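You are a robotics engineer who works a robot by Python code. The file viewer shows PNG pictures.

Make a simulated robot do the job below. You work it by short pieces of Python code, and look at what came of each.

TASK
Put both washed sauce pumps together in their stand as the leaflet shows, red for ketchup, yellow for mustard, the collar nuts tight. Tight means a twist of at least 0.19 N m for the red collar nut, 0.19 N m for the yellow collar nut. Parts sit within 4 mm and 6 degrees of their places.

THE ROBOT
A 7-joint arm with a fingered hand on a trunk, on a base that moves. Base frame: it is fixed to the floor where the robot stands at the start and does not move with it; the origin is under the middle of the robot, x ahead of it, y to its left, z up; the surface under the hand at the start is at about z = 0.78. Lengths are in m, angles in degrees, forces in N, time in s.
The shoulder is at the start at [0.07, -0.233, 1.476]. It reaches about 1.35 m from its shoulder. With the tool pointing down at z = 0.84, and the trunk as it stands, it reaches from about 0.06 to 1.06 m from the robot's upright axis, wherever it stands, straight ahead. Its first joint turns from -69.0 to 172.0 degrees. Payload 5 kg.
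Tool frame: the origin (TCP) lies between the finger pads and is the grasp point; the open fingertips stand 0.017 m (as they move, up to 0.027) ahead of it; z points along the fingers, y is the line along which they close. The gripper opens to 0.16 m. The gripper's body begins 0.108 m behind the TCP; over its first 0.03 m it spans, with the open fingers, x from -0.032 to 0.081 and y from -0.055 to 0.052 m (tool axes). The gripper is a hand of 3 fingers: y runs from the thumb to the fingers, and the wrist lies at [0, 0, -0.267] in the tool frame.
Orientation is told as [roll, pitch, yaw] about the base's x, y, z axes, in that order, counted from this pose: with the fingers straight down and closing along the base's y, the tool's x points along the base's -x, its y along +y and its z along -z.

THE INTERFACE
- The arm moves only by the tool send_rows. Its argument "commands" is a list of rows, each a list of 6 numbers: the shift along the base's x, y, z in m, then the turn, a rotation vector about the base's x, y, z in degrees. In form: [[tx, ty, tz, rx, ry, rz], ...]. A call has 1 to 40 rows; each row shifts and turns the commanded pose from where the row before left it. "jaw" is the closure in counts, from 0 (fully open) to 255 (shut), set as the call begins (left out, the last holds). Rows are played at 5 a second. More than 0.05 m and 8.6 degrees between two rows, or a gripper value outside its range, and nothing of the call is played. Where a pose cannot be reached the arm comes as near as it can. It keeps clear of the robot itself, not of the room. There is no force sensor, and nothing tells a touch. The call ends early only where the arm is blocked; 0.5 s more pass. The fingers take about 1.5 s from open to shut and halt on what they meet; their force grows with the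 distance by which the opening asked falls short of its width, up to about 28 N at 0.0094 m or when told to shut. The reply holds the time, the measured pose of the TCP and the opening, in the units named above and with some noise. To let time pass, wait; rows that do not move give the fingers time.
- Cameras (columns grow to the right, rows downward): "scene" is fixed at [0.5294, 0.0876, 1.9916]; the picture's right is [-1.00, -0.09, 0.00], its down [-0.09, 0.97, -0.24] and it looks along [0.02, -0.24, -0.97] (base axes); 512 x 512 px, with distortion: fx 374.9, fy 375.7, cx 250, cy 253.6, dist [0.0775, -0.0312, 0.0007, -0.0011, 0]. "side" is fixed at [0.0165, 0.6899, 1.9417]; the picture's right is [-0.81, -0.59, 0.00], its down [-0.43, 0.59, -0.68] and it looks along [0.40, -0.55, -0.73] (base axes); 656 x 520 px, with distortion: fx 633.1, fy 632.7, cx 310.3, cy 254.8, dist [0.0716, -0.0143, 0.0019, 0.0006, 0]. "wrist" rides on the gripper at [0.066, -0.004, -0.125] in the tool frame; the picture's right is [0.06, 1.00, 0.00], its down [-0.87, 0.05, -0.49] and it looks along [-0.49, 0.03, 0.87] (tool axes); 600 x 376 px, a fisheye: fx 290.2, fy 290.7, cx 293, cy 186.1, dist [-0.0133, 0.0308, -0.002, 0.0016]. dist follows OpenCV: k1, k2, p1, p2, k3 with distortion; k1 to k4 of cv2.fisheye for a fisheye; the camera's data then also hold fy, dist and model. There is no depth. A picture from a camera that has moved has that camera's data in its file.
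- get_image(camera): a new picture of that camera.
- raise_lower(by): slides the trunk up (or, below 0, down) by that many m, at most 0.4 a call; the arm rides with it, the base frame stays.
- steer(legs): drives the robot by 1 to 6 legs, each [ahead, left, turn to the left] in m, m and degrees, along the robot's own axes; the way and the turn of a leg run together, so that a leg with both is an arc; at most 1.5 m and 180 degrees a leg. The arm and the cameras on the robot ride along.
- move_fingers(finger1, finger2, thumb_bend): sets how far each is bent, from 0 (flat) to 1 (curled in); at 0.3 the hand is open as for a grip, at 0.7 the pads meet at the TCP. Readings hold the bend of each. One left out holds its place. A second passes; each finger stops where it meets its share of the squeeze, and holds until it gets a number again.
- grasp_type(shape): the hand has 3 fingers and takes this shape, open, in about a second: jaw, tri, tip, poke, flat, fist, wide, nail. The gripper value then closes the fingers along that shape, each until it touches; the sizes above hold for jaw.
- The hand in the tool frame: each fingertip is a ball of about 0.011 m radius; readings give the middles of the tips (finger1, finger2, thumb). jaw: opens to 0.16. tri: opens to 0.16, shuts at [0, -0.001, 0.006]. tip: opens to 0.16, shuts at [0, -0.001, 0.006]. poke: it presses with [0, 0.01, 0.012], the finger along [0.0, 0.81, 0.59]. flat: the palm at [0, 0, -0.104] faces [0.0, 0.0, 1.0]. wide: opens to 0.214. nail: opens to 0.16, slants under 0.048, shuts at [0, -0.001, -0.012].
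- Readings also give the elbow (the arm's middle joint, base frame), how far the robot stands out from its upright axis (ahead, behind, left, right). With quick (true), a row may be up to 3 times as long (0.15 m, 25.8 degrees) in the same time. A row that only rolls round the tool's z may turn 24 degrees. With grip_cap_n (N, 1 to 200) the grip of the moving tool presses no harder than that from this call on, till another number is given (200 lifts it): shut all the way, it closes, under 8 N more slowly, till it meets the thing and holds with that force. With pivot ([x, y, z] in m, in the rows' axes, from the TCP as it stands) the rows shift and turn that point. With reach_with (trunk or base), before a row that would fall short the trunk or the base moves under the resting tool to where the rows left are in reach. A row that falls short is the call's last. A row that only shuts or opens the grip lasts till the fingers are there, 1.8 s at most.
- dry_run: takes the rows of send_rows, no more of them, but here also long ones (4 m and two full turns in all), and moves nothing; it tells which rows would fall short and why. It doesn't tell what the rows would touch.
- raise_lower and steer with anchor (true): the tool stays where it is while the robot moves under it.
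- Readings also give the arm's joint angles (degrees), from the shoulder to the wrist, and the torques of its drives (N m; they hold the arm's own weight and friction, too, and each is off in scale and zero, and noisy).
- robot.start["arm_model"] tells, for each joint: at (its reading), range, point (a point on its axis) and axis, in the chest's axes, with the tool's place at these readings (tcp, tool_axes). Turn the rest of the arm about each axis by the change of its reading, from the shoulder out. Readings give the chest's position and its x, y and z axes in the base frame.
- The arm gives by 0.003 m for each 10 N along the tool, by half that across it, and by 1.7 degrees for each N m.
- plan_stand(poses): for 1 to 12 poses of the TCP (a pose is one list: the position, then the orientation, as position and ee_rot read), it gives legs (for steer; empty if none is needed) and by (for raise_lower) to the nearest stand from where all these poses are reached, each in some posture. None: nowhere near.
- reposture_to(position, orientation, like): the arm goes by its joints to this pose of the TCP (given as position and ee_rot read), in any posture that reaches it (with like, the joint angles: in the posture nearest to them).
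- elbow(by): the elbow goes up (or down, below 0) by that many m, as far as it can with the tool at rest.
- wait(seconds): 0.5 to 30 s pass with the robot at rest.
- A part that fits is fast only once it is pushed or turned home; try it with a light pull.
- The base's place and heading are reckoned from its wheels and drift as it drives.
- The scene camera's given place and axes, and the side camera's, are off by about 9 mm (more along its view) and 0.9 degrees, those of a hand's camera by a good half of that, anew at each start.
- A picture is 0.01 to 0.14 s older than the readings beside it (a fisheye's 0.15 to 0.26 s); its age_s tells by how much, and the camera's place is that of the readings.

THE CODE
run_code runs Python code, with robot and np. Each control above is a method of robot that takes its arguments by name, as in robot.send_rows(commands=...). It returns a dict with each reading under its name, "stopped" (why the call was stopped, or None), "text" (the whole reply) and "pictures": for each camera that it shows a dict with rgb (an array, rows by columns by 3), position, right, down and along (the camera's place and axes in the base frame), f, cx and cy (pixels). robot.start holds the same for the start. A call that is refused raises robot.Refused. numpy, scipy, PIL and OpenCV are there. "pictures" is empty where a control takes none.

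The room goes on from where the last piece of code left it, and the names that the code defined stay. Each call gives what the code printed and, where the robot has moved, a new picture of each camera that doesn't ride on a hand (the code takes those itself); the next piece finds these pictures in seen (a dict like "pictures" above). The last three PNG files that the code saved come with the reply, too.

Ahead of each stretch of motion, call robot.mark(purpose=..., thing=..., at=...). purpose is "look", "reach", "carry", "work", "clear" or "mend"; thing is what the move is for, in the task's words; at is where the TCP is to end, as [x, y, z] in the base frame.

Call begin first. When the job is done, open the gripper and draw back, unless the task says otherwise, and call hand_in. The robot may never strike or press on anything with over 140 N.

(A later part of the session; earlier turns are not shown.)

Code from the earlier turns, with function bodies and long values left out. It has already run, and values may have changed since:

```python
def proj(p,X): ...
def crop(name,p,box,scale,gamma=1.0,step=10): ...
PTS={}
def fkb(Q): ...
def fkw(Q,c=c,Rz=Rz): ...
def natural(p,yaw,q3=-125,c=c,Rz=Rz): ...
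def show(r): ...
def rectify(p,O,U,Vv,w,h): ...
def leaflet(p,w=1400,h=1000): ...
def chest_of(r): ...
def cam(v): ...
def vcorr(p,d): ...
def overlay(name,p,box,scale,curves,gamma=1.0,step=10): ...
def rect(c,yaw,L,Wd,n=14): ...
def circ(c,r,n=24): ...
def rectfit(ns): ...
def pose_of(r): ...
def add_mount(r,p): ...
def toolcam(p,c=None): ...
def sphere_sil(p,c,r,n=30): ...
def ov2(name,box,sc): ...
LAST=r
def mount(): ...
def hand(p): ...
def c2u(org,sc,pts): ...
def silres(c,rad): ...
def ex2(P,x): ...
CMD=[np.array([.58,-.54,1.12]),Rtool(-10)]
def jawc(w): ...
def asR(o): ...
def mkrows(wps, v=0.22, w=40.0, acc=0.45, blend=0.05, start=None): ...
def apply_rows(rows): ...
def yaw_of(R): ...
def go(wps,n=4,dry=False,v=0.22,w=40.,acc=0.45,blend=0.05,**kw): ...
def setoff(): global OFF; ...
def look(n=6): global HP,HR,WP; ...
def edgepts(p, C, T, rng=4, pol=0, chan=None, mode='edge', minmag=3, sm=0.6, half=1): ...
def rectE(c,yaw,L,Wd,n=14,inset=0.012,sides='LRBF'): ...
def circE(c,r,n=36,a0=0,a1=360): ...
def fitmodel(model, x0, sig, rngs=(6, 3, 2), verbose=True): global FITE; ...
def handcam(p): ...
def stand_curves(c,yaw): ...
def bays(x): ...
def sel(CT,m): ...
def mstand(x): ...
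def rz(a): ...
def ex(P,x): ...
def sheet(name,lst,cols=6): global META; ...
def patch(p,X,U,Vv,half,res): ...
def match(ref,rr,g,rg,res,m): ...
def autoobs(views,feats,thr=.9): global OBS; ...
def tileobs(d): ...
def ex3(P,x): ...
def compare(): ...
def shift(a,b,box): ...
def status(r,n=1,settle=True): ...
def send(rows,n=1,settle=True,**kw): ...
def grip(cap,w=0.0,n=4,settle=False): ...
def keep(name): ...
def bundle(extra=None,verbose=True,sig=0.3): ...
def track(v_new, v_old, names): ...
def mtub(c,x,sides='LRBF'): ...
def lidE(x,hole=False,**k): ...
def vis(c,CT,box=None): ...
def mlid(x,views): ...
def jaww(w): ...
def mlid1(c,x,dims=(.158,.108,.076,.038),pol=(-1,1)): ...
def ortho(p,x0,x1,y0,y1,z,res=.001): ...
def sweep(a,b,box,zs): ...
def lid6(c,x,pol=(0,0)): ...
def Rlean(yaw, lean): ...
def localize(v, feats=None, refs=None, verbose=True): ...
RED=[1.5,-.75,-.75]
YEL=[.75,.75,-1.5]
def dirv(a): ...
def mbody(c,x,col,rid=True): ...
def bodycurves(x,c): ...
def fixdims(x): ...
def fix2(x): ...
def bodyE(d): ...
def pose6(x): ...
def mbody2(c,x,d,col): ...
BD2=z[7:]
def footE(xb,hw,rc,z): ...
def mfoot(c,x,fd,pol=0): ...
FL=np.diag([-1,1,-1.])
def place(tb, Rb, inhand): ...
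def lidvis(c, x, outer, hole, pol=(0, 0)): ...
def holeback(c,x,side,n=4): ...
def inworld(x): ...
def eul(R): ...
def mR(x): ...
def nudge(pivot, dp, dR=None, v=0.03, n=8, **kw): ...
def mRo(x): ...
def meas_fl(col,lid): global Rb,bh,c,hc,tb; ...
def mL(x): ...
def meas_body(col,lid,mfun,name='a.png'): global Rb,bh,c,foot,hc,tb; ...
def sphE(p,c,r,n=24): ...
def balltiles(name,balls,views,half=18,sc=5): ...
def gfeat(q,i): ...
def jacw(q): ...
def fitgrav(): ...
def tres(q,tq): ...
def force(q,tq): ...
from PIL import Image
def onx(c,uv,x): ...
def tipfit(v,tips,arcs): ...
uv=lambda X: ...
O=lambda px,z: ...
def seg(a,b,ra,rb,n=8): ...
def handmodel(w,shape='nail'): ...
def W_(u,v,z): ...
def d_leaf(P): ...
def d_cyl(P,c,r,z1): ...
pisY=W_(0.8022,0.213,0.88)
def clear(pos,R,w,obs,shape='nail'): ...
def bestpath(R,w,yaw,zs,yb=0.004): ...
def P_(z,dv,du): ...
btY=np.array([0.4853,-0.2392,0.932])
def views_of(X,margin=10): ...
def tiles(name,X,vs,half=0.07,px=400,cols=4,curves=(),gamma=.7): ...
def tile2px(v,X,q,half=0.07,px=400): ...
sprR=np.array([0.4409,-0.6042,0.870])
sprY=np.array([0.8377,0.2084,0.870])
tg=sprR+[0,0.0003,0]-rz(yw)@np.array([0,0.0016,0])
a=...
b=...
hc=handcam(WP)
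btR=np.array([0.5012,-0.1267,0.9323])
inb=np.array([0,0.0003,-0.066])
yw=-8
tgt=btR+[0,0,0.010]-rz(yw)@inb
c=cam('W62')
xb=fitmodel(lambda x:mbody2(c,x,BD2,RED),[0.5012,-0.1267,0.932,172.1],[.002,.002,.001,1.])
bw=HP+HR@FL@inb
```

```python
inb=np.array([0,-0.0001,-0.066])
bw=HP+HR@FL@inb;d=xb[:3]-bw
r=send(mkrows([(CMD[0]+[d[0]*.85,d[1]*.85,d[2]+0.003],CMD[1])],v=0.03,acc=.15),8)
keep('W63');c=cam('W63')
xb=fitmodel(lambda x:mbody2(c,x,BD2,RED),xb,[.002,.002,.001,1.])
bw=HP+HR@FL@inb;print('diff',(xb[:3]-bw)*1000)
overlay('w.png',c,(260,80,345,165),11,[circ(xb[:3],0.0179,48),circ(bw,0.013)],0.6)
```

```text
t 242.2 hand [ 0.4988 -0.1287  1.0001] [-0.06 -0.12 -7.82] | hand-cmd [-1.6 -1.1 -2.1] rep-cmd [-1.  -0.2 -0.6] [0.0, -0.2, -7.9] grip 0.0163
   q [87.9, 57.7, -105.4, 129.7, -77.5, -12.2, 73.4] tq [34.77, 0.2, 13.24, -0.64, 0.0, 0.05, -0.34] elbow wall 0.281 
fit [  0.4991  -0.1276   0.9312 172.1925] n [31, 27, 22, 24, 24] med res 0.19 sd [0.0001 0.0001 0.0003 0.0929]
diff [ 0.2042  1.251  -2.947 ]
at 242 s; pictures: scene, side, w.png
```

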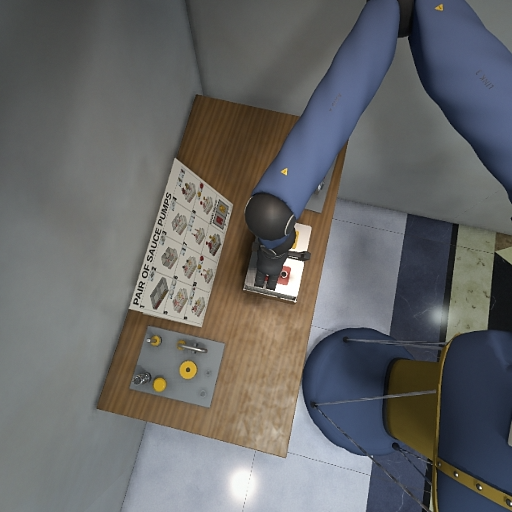

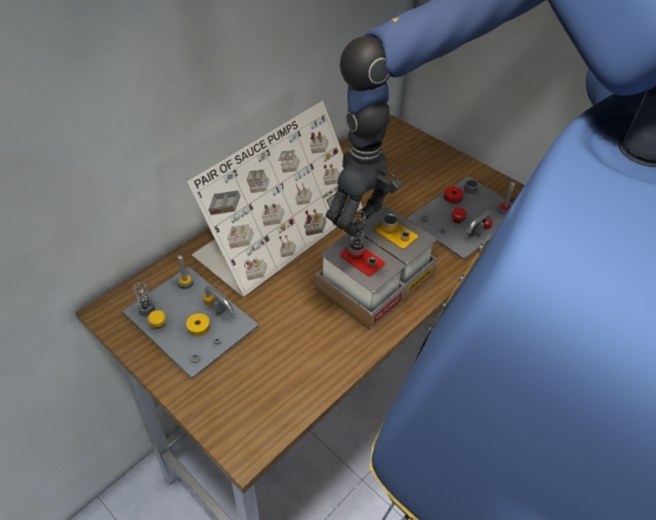

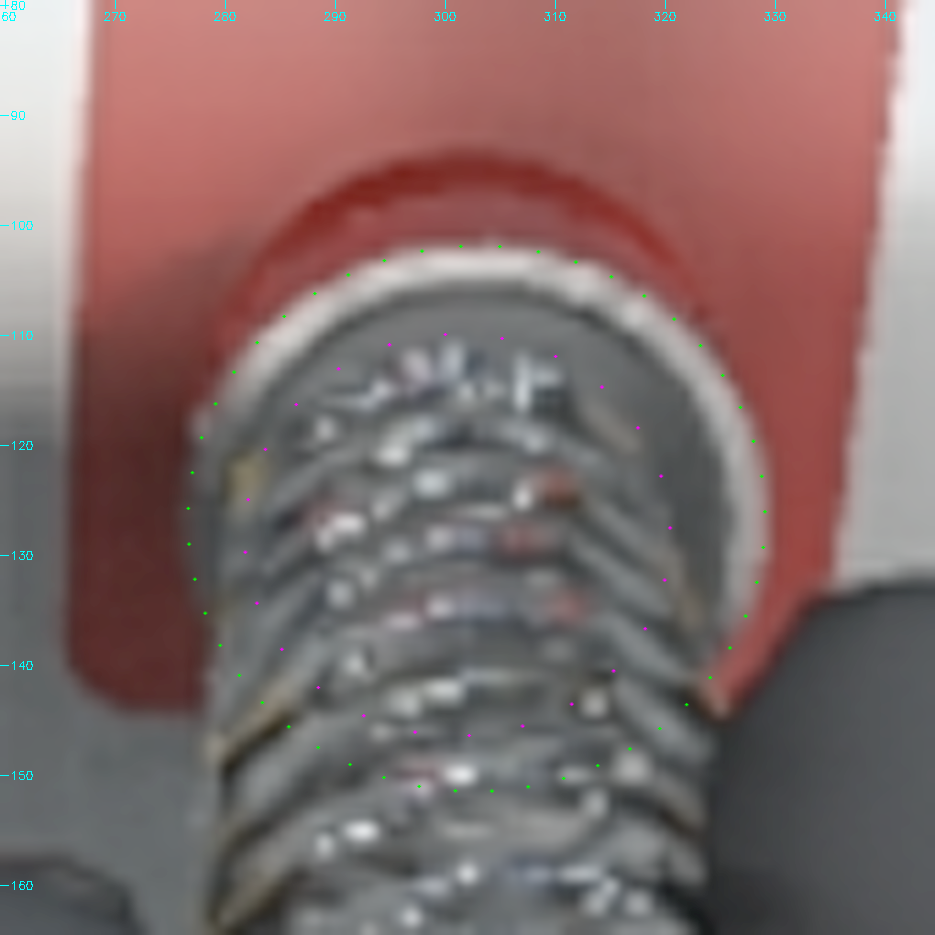

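```python
r=send([[0.0002,0.0014,-0.001,0,0,0],[0,0,-0.002,0,0,0],[0,0,-0.004,0,0,0],[0,0,-0.005,0,0,0],[0,0,-0.005,0,0,0]],8)
keep('W64');c=cam('W64')
xb=fitmodel(lambda x:mbody2(c,x,BD2,RED),xb,[.002,.002,.001,1.])
bw=HP+HR@FL@inb;print('diff',(xb[:3]-bw)*1000,LAST['fingertips'])
overlay('w.png',c,(250,80,360,235),6.5,[circ(xb[:3],0.0179,48),circ(bw,0.013),circ(HP+HR@FL@np.array([0,0.0003,0.021]),0.013)],0.6)
```

```text
t 244.1 hand [ 0.4999 -0.1279  0.9829] [-0.18  0.34 -7.81] | hand-cmd [-0.6 -1.7 -2.3] rep-cmd [-0.8  0.1 -2. ] [0.0, 0.2, -7.9] grip 0.0163
   q [92.4, 55.9, -114.0, 128.6, -71.8, -12.6, 73.0] tq [34.44, -0.38, 14.42, 0.5, -0.01, 0.36, -0.25] elbow wall 0.296 
fit [  0.4996  -0.1287   0.9318 172.107 ] n [30, 26, 19, 24, 24] med res 0.19 sd [0.0001 0.0001 0.0003 0.0907]
diff [ 0.1243 -0.5166 14.9305] [[0.0147, 0.0174, -0.0114], [-0.0153, 0.0181, -0.0109], [0.0001, -0.0216, -0.0131]]
at 244 s; pictures: scene, side, w.png
```

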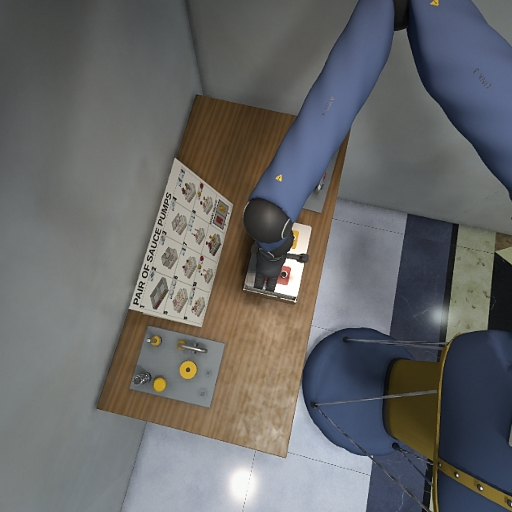

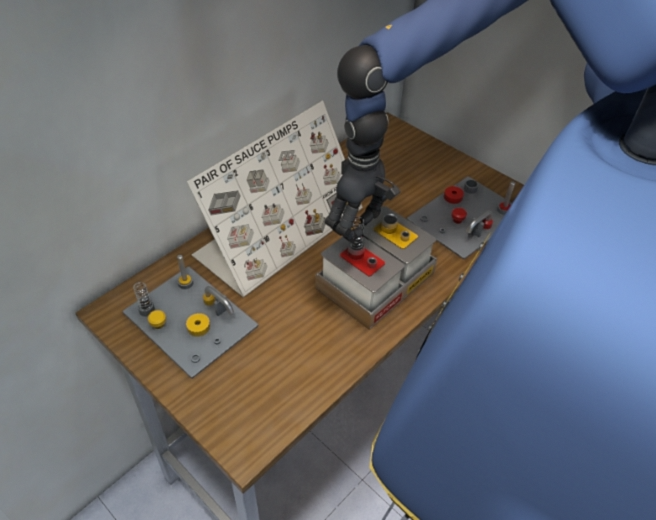

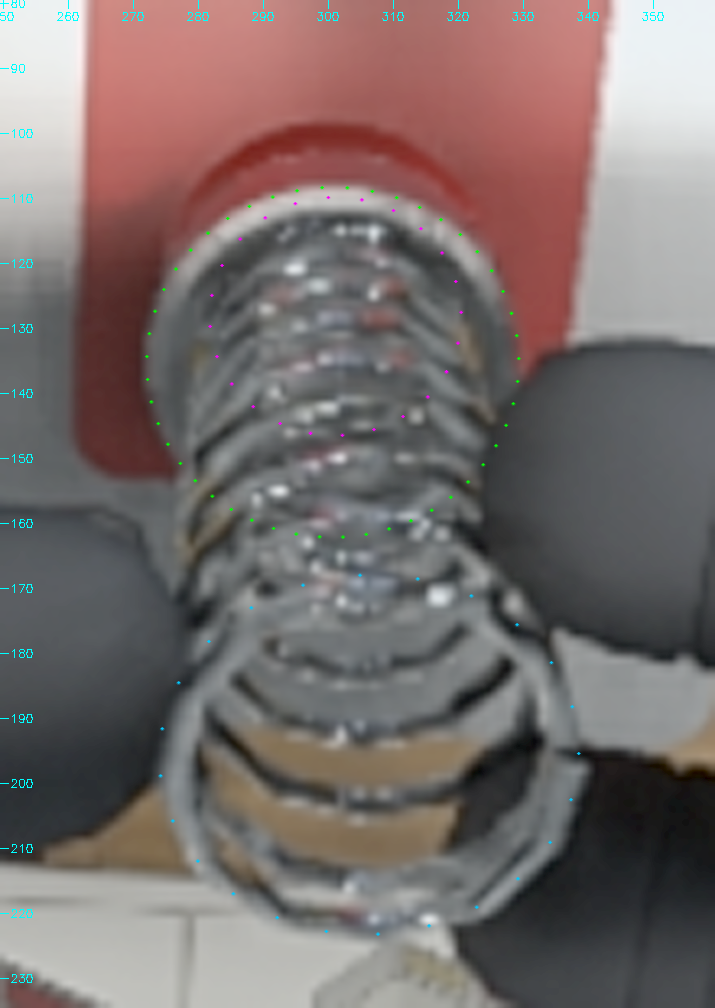

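```python
r=send(mkrows([(CMD[0]+[0,-0.0003,-0.045],CMD[1])],v=0.05,acc=.2),3,settle=False)
robot.mark(purpose="clear",thing="spring for the red pump",at=[0.5,-0.128,0.938])
r=send([[0]*6],8,settle=True,jaw=jawc(0.040))
keep('W65');c=cam('W65')
xb=fitmodel(lambda x:mbody2(c,x,BD2,RED),xb,[.002,.002,.001,1.])
overlay('w.png',c,(230,40,380,235),5.5,[circ(xb[:3],0.0179,48)],0.6)
```

```text
t 245.7 hand [ 0.4985 -0.1284  0.9395] [ 0.16  0.05 -7.91] | hand-cmd [-2.1 -1.8 -0.7] rep-cmd [-0.8 -1.6 -0.2] [0.1, -0.1, -7.9] grip 0.0162
   q [88.0, 55.4, -114.7, 126.0, -68.8, -16.4, 70.3] tq [35.8, 1.77, 13.39, 2.09, 0.03, 0.13, -0.35] elbow wall 0.298 
t 247.5 hand [ 0.4984 -0.1283  0.9398] [ 0.19  0.02 -7.91] | hand-cmd [-2.1 -1.8 -0.4] rep-cmd [-0.7 -1.5  0.1] [0.2, -0.1, -7.9] grip 0.0395
   q [88.0, 55.4, -114.7, 126.0, -68.8, -16.4, 70.3] tq [34.34, 1.81, 13.2, 1.29, -0.13, 0.17, -0.35] elbow wall 0.298 
fit [  0.4988  -0.1276   0.933  171.9461] n [31, 24, 17, 24, 24] med res 0.21 sd [0.0001 0.     0.0002 0.0774]
at 247 s; pictures: scene, side, w.png
```

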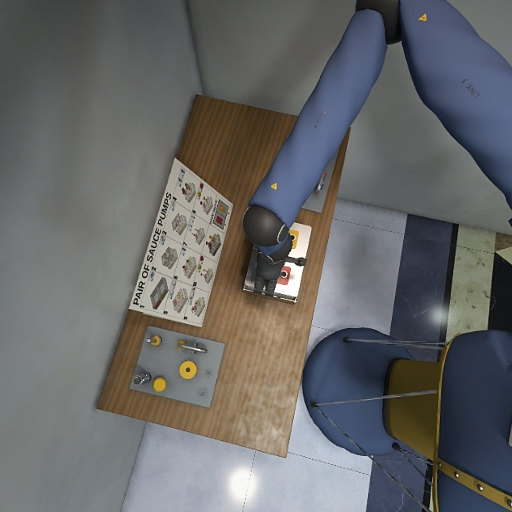

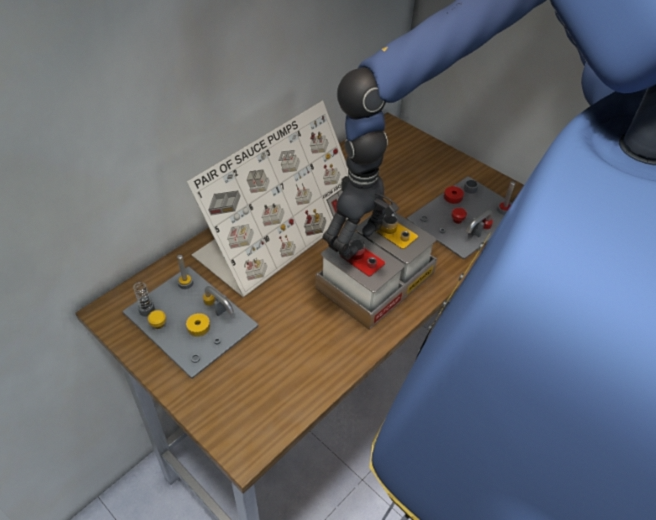

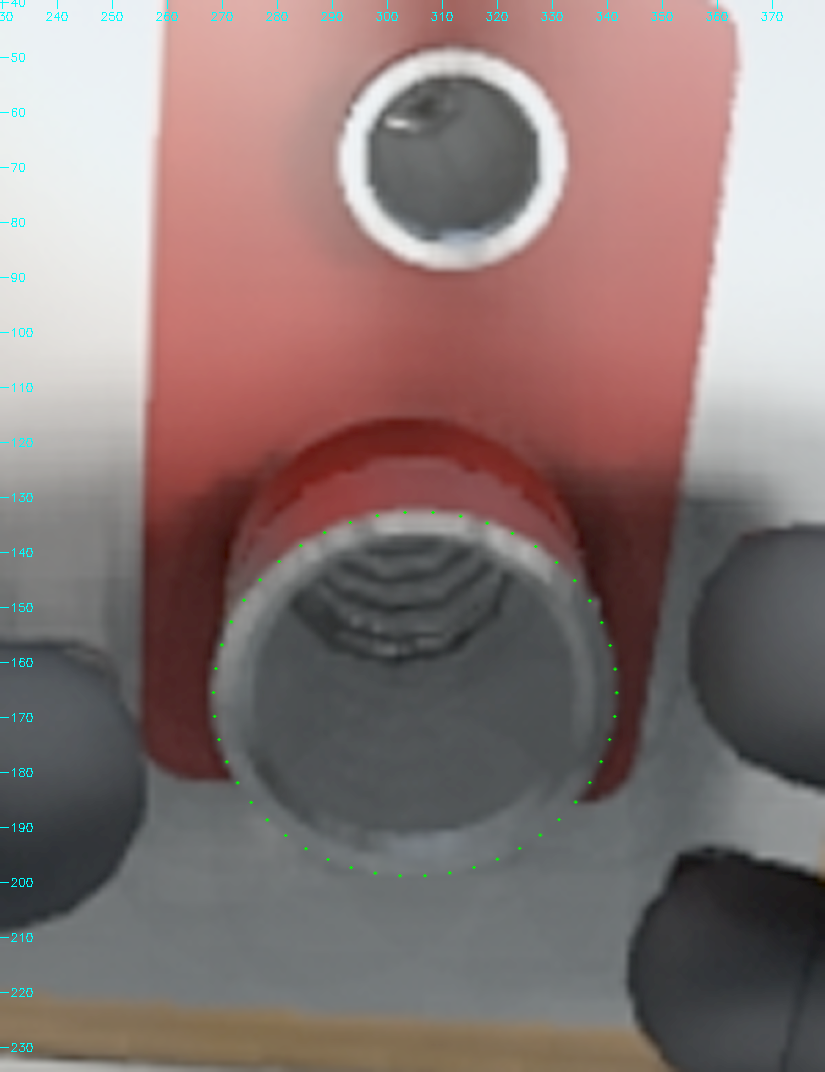

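```python
for dz in (0.03,0.035,0.04,0.045,0.05): print(dz,proj(c,xb[:3]+0.0133*dirv(-8)-[0,0,dz]))
robot.mark(purpose="reach",thing="spring for the yellow pump",at=[0.8375,0.207,0.85])
OFF=np.array([-0.0005,-0.001,-0.002])
yw=-8
tg=sprY-rz(yw)@np.array([0,0.0005,0])+[-0.001,-0.001,0];tg[2]=0.885
r=go([((0.50,-0.125,0.975),yw,0.15),((0.63,0.17,0.975),yw),((tg[0]-0.005,tg[1],0.95),yw),(tg,yw,0.1)],n=8)
keep('W66');c=cam('W66')
overlay('w.png',c,(200,40,420,260),4.5,[circ(sprY,0.0132),circ(np.r_[sprY[:2],0.803],0.017),circ(np.r_[sprY[:2],0.783],0.017)],0.6)
crop('w2.png',c,(0,0,600,376),2.4,0.7,step=50)
```

```text
0.03 [[301.2779 165.4268]]
0.035 [[301.0862 161.9153]]
0.04 [[300.9032 158.5781]]
0.045 [[300.7283 155.4035]]
0.05 [[300.561  152.3806]]
t 251.9 hand [0.8355 0.2061 0.8851] [-0.07  0.   -7.86] | hand-cmd [-1.6 -1.8 -1.9] rep-cmd [-1.  -0.9 -0.1] [0.2, -0.1, -7.9] grip 0.0395
   q [86.0, 7.1, -113.4, 71.4, -65.8, 3.3, 68.4] tq [56.74, -0.21, 14.3, -3.82, -0.08, 0.12, -0.29] elbow wall 0.715
at 252 s; pictures: scene, side, w.png, w2.png
```

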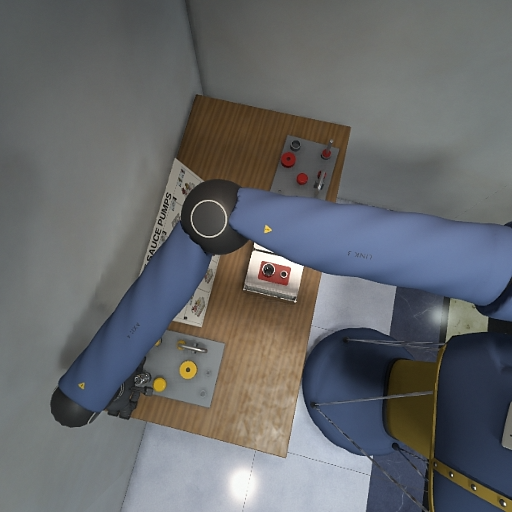

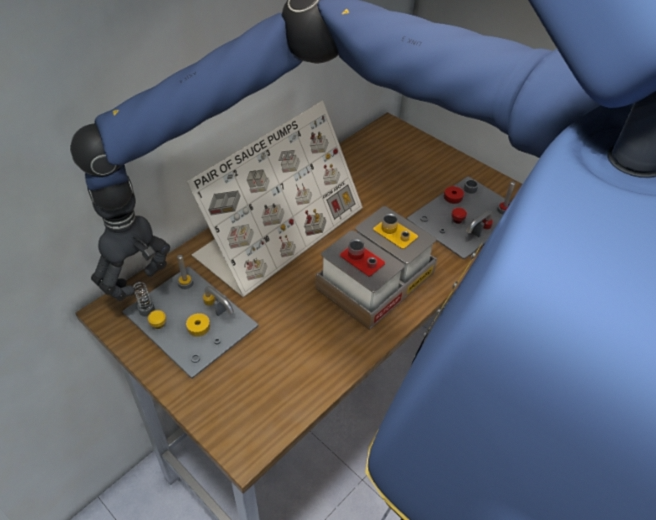

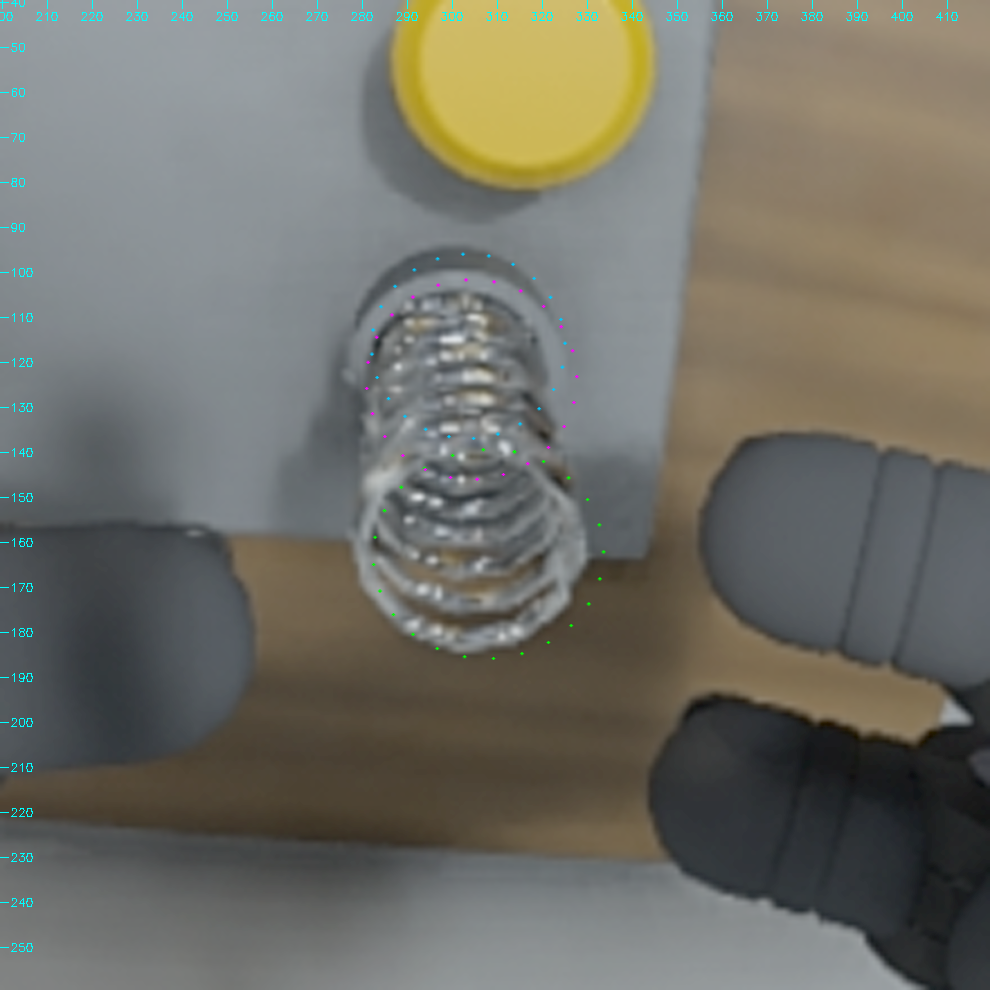

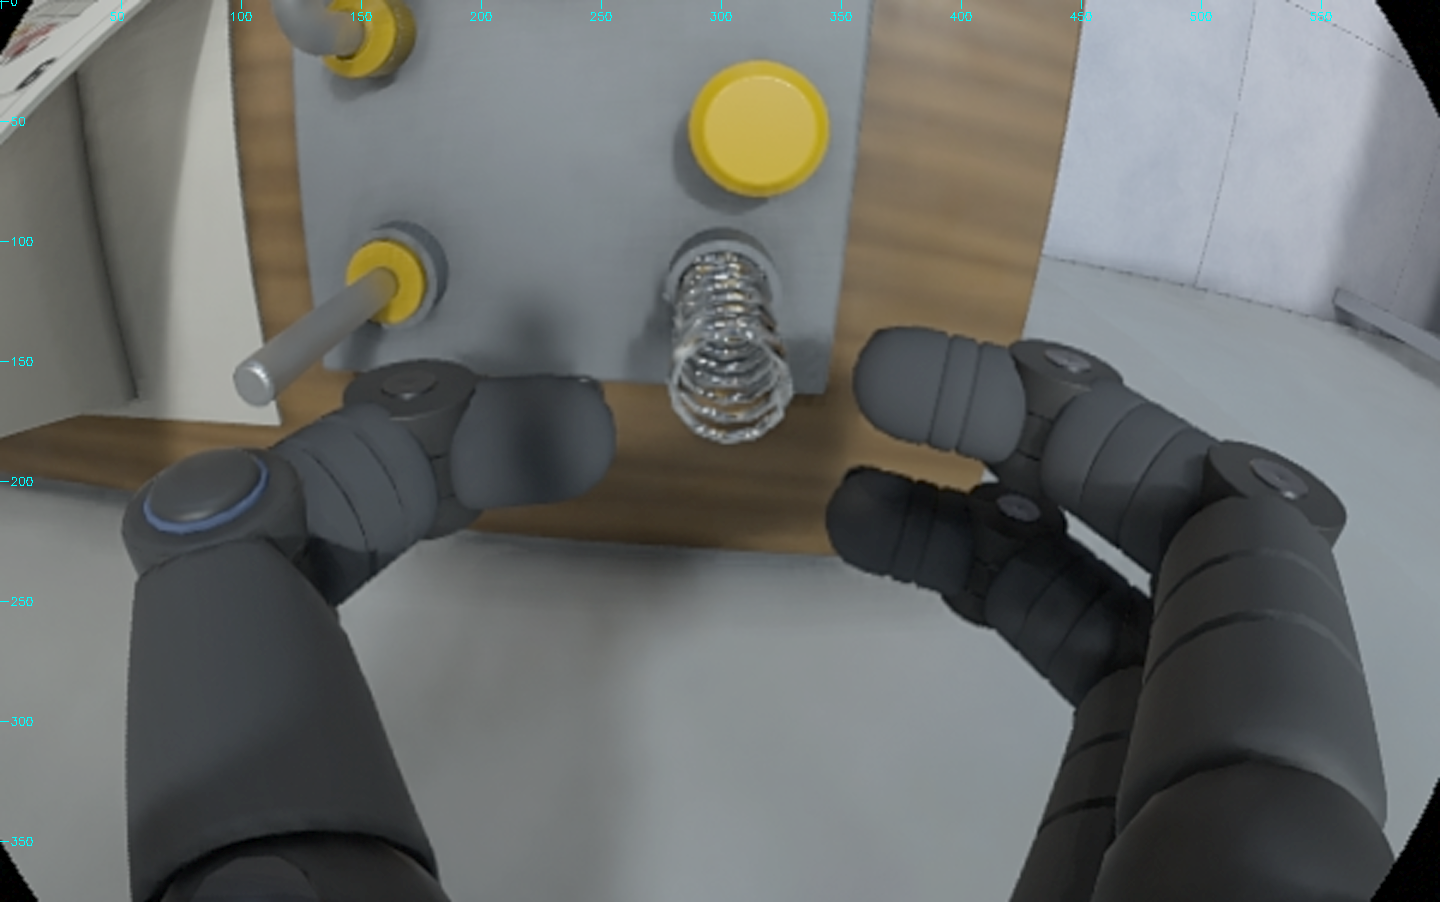

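```python
r=send(mkrows([(CMD[0]+[0.0004,0.0002,-0.036],CMD[1])],v=0.05,acc=.25),3,settle=False)
r=send([[0]*6,[0]*6],6,settle=True,jaw=255,grip_cap_n=4)
print(LAST['fingertips'],LAST['grip_width'])
keep('W67');hc=handcam(WP)
overlay('w0.png',hc,(230,80,400,250),4.5,[circ(np.array([0,0.0003,0.021]),0.013),circ(np.array([0,0.0003,0.803-HP[2]]),0.017)],0.6)
assert 0.013<LAST['grip_width']<0.02
robot.mark(purpose="carry",thing="spring for the yellow pump",at=[0.484,-0.240,0.938])
inb=np.array([0,0.0001,-0.066])
OFF=np.array([-0.001,-0.001,-0.0015])
btY8=btY+[-0.002,-0.0013,0]
tgt=btY8+[0,0,0.008]-rz(yw)@inb
p0=HP.copy()
r=go([(p0+[0,0,0.03],yw,0.04),(p0+[0,0,0.08],yw,0.15),((0.66,0.16,1.03),yw),(tgt+[0.004,0.02,0.03],yw),(tgt,yw,0.06)],n=8,v=0.22,acc=0.35)
print(LAST['fingertips'],LAST['grip_width'])
keep('W68');c=cam('W68')
xb=fitmodel(lambda x:mbody2(c,x,BD2,YEL),np.r_[btY8,171.8],[.002,.002,.001,1.])
bw=HP+HR@FL@inb;print('diff',(xb[:3]-bw)*1000)
overlay('w.png',c,(240,20,370,235),5.5,[circ(xb[:3],0.0179,48),circ(bw,0.013),circ(HP+HR@FL@np.array([0,0.0003,0.021]),0.013)],0.6)
```

```text
t 253.2 hand [0.8344 0.2079 0.8489] [ 0.09  0.06 -7.74] | hand-cmd [-3.1 -0.2 -2.1] rep-cmd [-0.5 -0.4  0.9] [0.2, 0.0, -7.9] grip 0.0395
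   q [83.5, 6.0, -114.8, 68.4, -63.7, 2.7, 67.1] tq [56.25, -1.22, 14.63, -3.72, -0.05, 0.11, -0.24] elbow wall 0.724 
t 255.3 hand [0.8344 0.208  0.8491] [ 0.11  0.03 -7.73] | hand-cmd [-3.1 -0.1 -1.9] rep-cmd [-0.5 -0.3  1. ] [0.2, -0.1, -7.9] grip 0.017
   q [83.5, 6.0, -114.8, 68.4, -63.7, 2.6, 67.1] tq [56.48, -0.8, 15.47, -3.55, -0.19, 0.37, -0.27] elbow wall 0.724 
[[0.0154, 0.018, -0.0123], [-0.0146, 0.0179, -0.0102], [-0.0005, -0.0235, -0.012]] 0.017
t 261.2 hand [ 0.482  -0.2411  1.0039] [ 0.03  0.3  -7.9 ] | hand-cmd [-2.3 -1.5 -3.6] rep-cmd [-1.1 -0.8 -1. ] [0.1, 0.2, -7.8] grip 0.0165
   q [102.3, 68.3, -121.2, 127.6, -71.5, -8.4, 59.2] tq [29.27, -6.51, 14.66, -0.73, -0.07, 0.1, -0.23] elbow wall 0.220 
[[0.0153, 0.0163, -0.0121], [-0.0144, 0.0169, -0.012], [-0.0005, -0.0235, -0.012]] 0.0165
fit [  0.4833  -0.2409   0.9309 172.0121] n [31, 24, 18, 24, 24] med res 0.19 sd [0.0001 0.0001 0.0003 0.1078]
diff [ 1.6625  0.0481 -6.9933]
at 261 s; pictures: scene, side, w0.png, w.png
```

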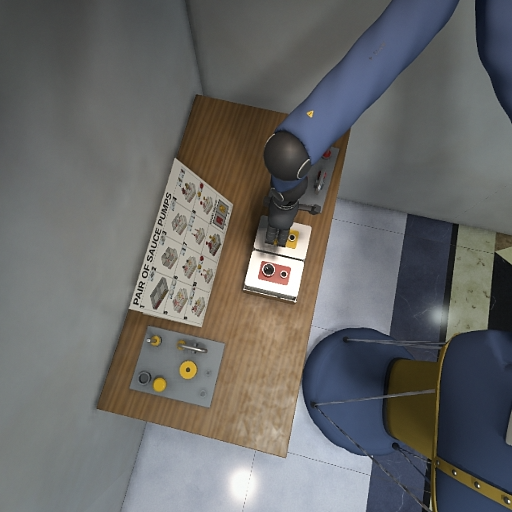

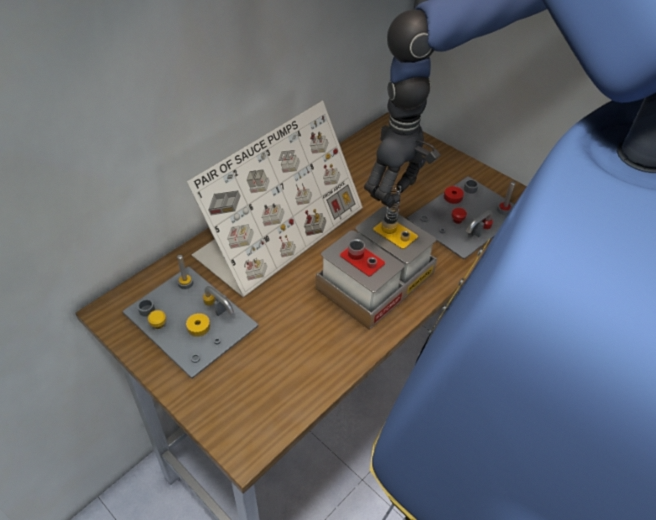

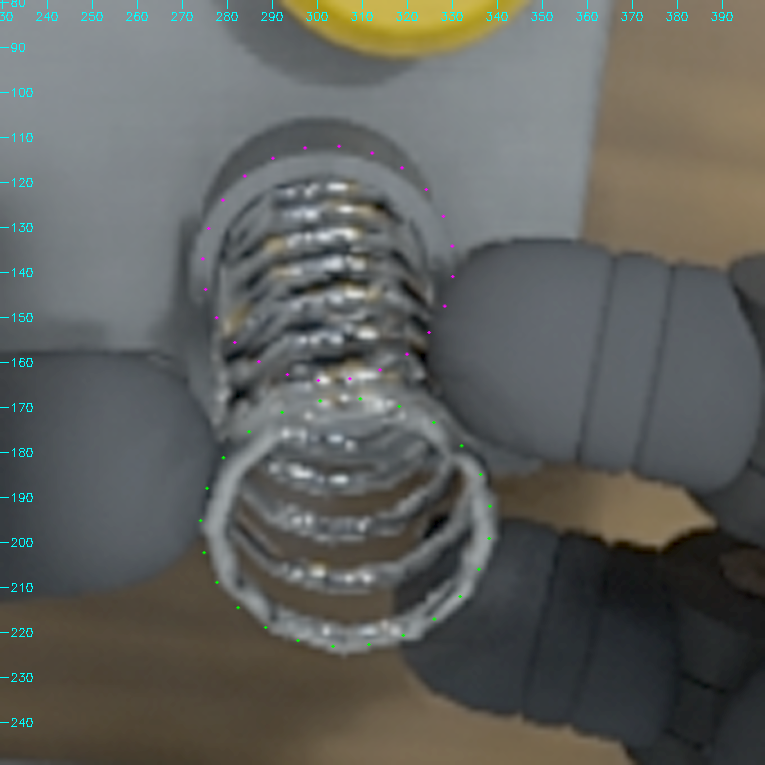

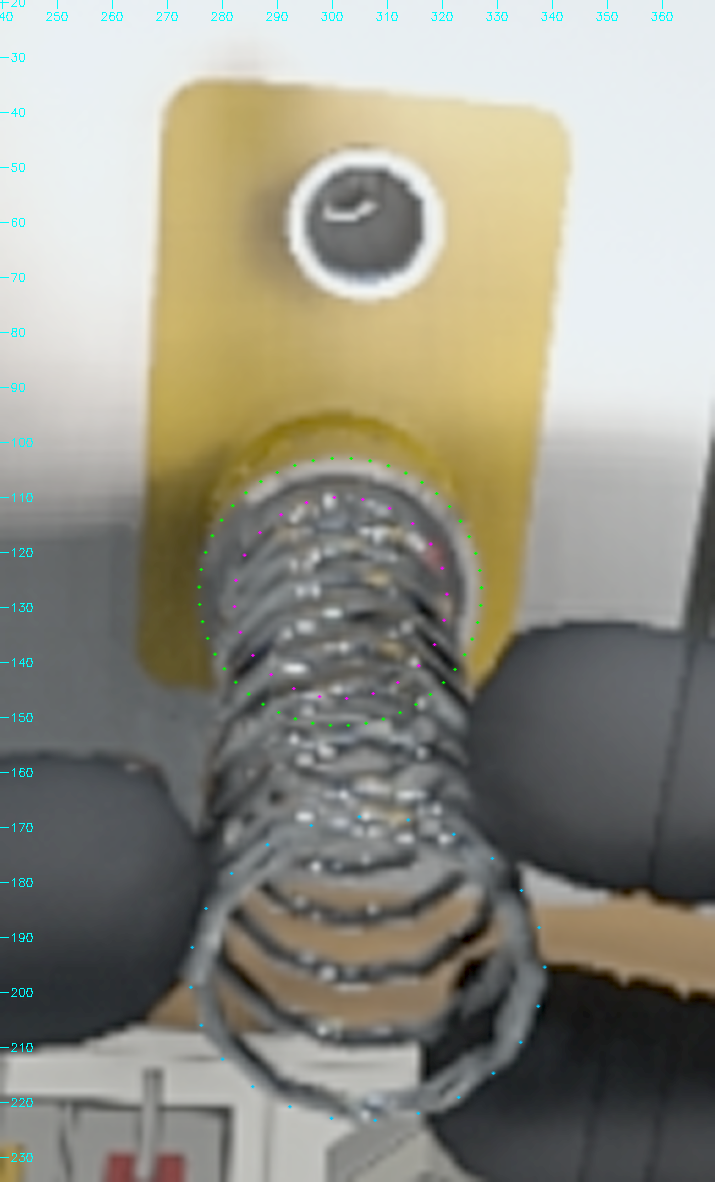

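```python
r=send([[0.0012,-0.0001,-0.001,0,0,0],[0.0006,-0.0001,-0.002,0,0,0],[0,0,-0.002,0,0,0],[0,0,-0.004,0,0,0],[0,0,-0.005,0,0,0],[0,0,-0.006,0,0,0]],8)
keep('W69');c=cam('W69')
xb=fitmodel(lambda x:mbody2(c,x,BD2,YEL),xb,[.002,.002,.001,1.])
bw=HP+HR@FL@inb;print('diff',(xb[:3]-bw)*1000,LAST['fingertips'])
overlay('w.png',c,(250,80,360,235),6.5,[circ(xb[:3],0.0179,48),circ(bw,0.013),circ(HP+HR@FL@np.array([0,0.0003,0.021]),0.013)],0.6)
```

```text
t 263.3 hand [ 0.4821 -0.2428  0.9848] [-0.04  0.26 -8.04] | hand-cmd [-4.  -3.  -2.7] rep-cmd [-0.3 -0.8  0.8] [0.1, 0.2, -7.8] grip 0.0165
   q [100.2, 67.8, -121.5, 126.4, -69.9, -9.8, 58.3] tq [29.76, -5.97, 13.95, -0.5, -0.15, 0.18, -0.31] elbow wall 0.223 
fit [  0.4818  -0.242    0.9306 171.7579] n [29, 24, 17, 24, 24] med res 0.18 sd [0.0001 0.0001 0.0003 0.1012]
diff [-0.0824  0.6894 11.8474] [[0.0153, 0.0163, -0.0121], [-0.0144, 0.0169, -0.012], [-0.0005, -0.0235, -0.012]]
at 263 s; pictures: scene, side, w.png
```

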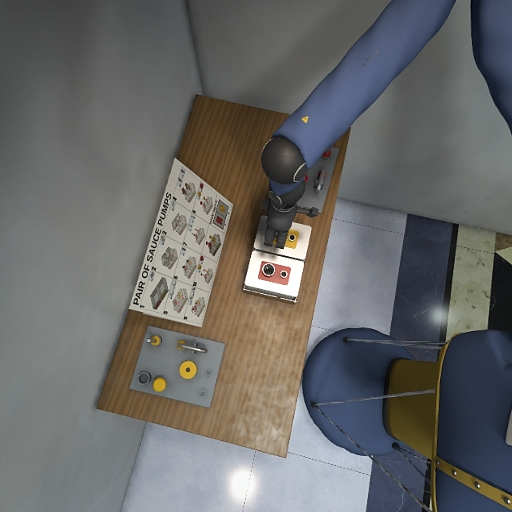

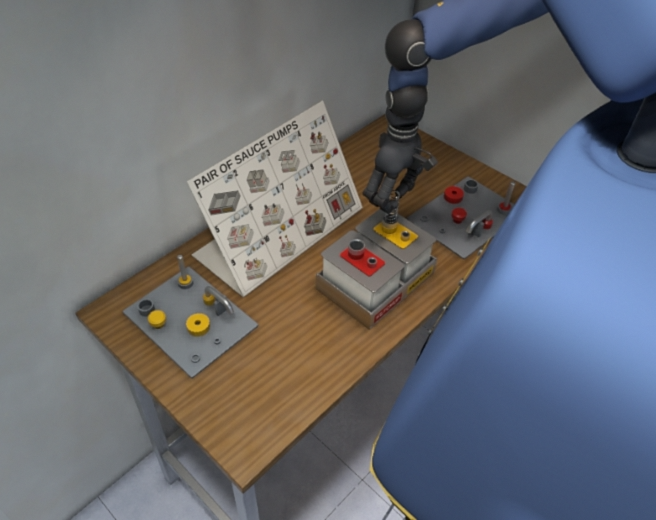

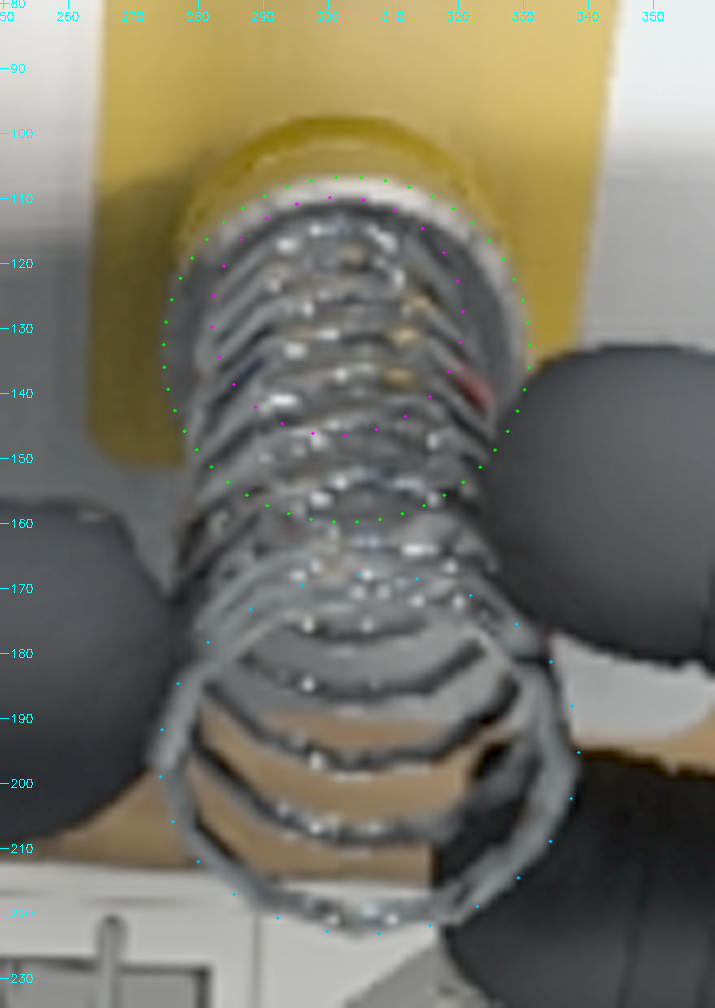

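```python
r=send(mkrows([(CMD[0]+[0,0.0005,-0.047],CMD[1])],v=0.05,acc=.2),3,settle=False)
robot.mark(purpose="clear",thing="spring for the yellow pump",at=[0.483,-0.241,0.938])
r=send([[0]*6],8,settle=True,jaw=jawc(0.030))
keep('W70');c=cam('W70')
xb=fitmodel(lambda x:mbody2(c,x,BD2,YEL),xb,[.002,.002,.001,1.])
overlay('w.png',c,(230,40,380,235),4,[circ(xb[:3],0.0179,48),circ(xb[:3]-[0,0,0.038],0.0132)],0.6)
print(PTS['r_pis'],PTS['y_pis'])
pisR=np.array(PTS['r_pis'])
vs=views_of(pisR-[0,0,.04]);print(vs)
def piscurves(p): return [circ(np.r_[p[:2],0.880],0.0054,16),circ(np.r_[p[:2],0.803],0.0145),circ(np.r_[p[:2],0.794],0.0178)]
tiles('w2.png',pisR-[0,0,.04],['W58','W60','W27','W26'],half=0.05,px=400,curves=piscurves(pisR))
tiles('w3.png',pisY-[0,0,.05],['W46','W47','W66','W67'],half=0.06,px=400,curves=piscurves(pisY))
```

```text
t 264.9 hand [ 0.486  -0.2409  0.9386] [ 0.03  0.32 -7.88] | hand-cmd [-0.1 -1.6 -1.9] rep-cmd [-0.3  0.1 -1.1] [0.1, 0.2, -7.8] grip 0.0164
   q [95.2, 66.4, -122.0, 123.7, -65.8, -13.1, 56.4] tq [29.99, -2.23, 13.69, 1.36, -0.08, 0.11, -0.27] elbow wall 0.234 
t 266.7 hand [ 0.486  -0.241   0.9389] [ 0.04  0.29 -7.86] | hand-cmd [-0.1 -1.7 -1.6] rep-cmd [-0.3 -0.  -0.9] [0.1, 0.2, -7.8] grip 0.0299
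   q [95.2, 66.5, -122.0, 123.7, -65.8, -13.1, 56.4] tq [29.85, -3.5, 13.42, 1.07, -0.12, 0.2, -0.33] elbow wall 0.234 
fit [  0.485   -0.2411   0.9319 171.8296] n [27, 20, 11, 24, 24] med res 0.19 sd [0.0001 0.     0.0002 0.0814]
[ 0.3325 -0.58    0.8778] [0.8234 0.0976 0.8782]
['W60', 'W59', 'W27', 'W58', 'W26', 'W61', 'W0', 'W51', 'W68', 'W1', 'W25', 'W24', 'W23', 'W30', 'W28', 'D0', 'D1', 'W47', 'W20', 'W22', 'S0', 'S1']
at 267 s; pictures: scene, side, w.png, w2.png, w3.png
```

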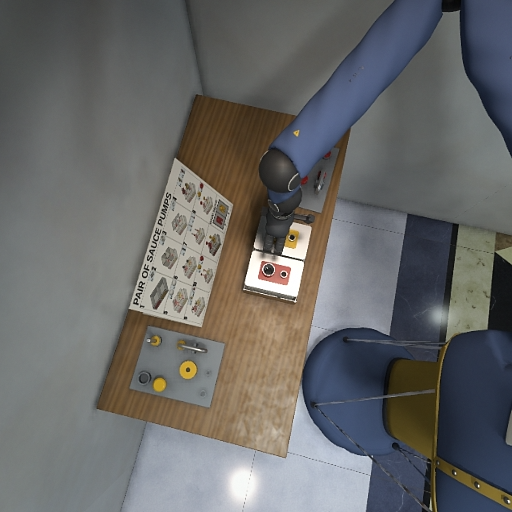

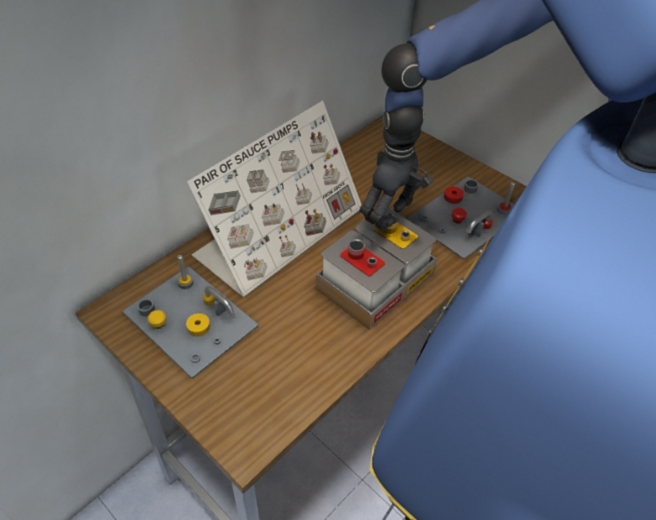

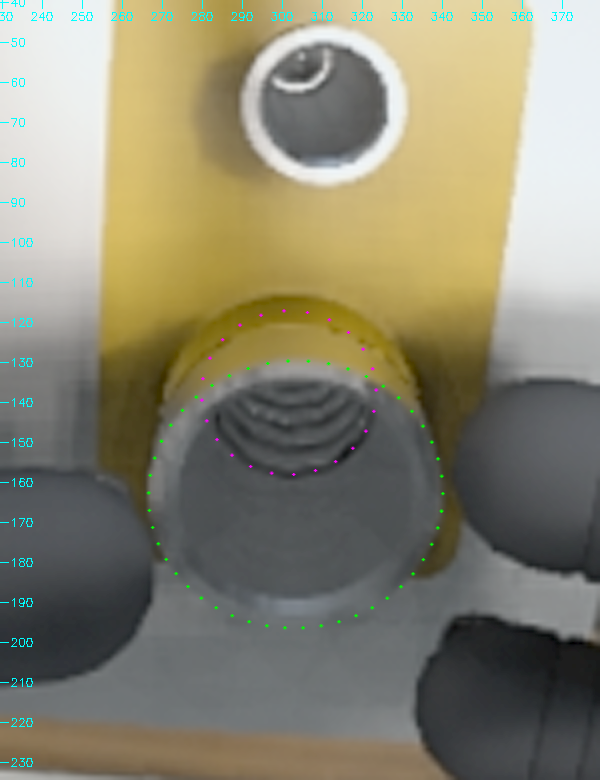

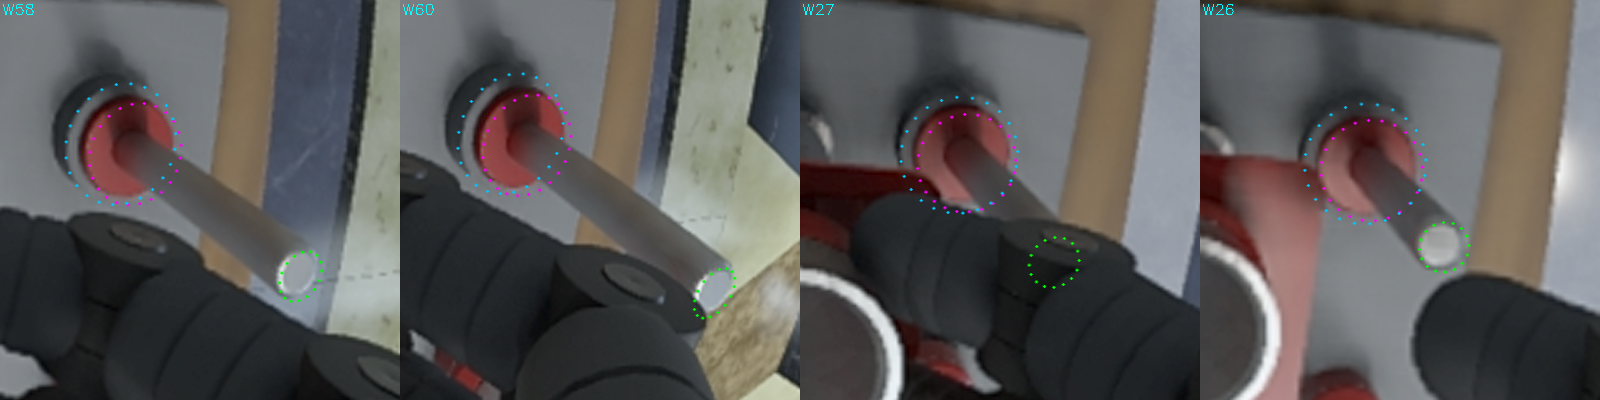

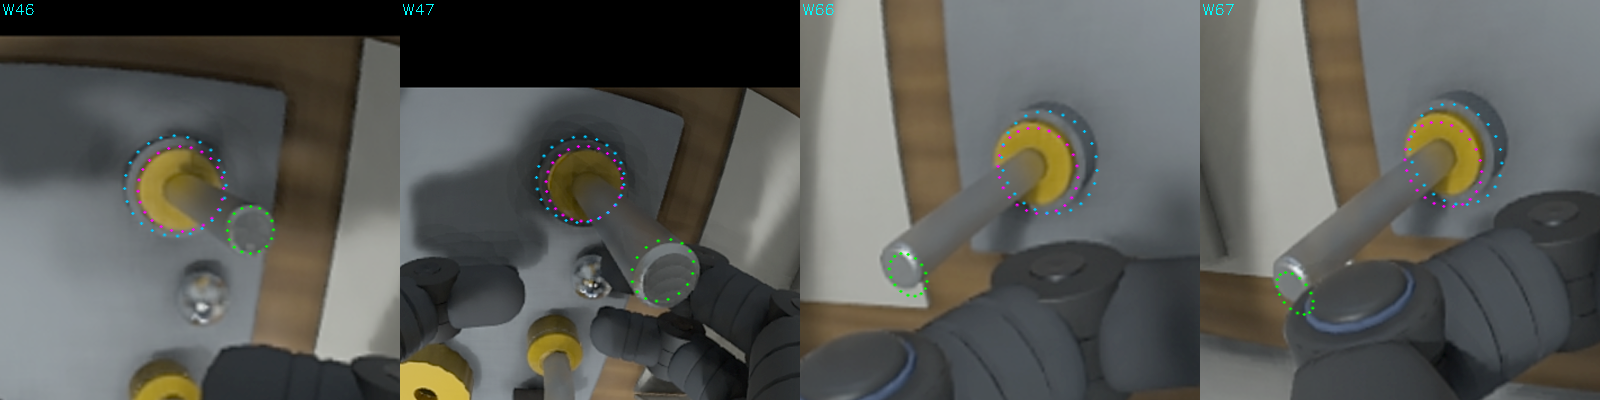

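```python
robot.mark(purpose="reach",thing="piston for the red pump",at=[0.340,-0.582,0.859])
pisR=np.array([0.3325,-0.5815,0.880]);yw=-8
OFF=np.array([-0.0012,-0.0015,-0.002])
inp=np.array([-0.0075,-0.0008,0])
tg=pisR-rz(yw)@inp;tg[2]=0.892
r=go([((0.483,-0.245,0.975),yw,0.15),((tg[0]+0.01,tg[1]+0.025,0.965),yw),(tg,yw,0.1)],n=8,jaw=jawc(0.026),grip_cap_n=28)
keep('W71');c=cam('W71')
overlay('w.png',c,(240,70,370,220),7,piscurves(pisR),0.6)
crop('w2.png',c,(0,0,600,376),2.4,0.7,step=50)
```

```text
t 270.7 hand [ 0.3394 -0.5816  0.8938] [-0.03  0.17 -7.83] | hand-cmd [-1.9 -1.4 -0.2] rep-cmd [-1.5 -1.2  0.1] [0.1, 0.2, -7.8] grip 0.025
   q [90.9, 95.7, -118.8, 103.2, -62.9, -6.5, 8.6] tq [11.51, 1.03, 15.24, -1.41, -0.24, 0.16, -0.22] elbow wall 0.157
at 271 s; pictures: scene, side, w.png, w2.png
```

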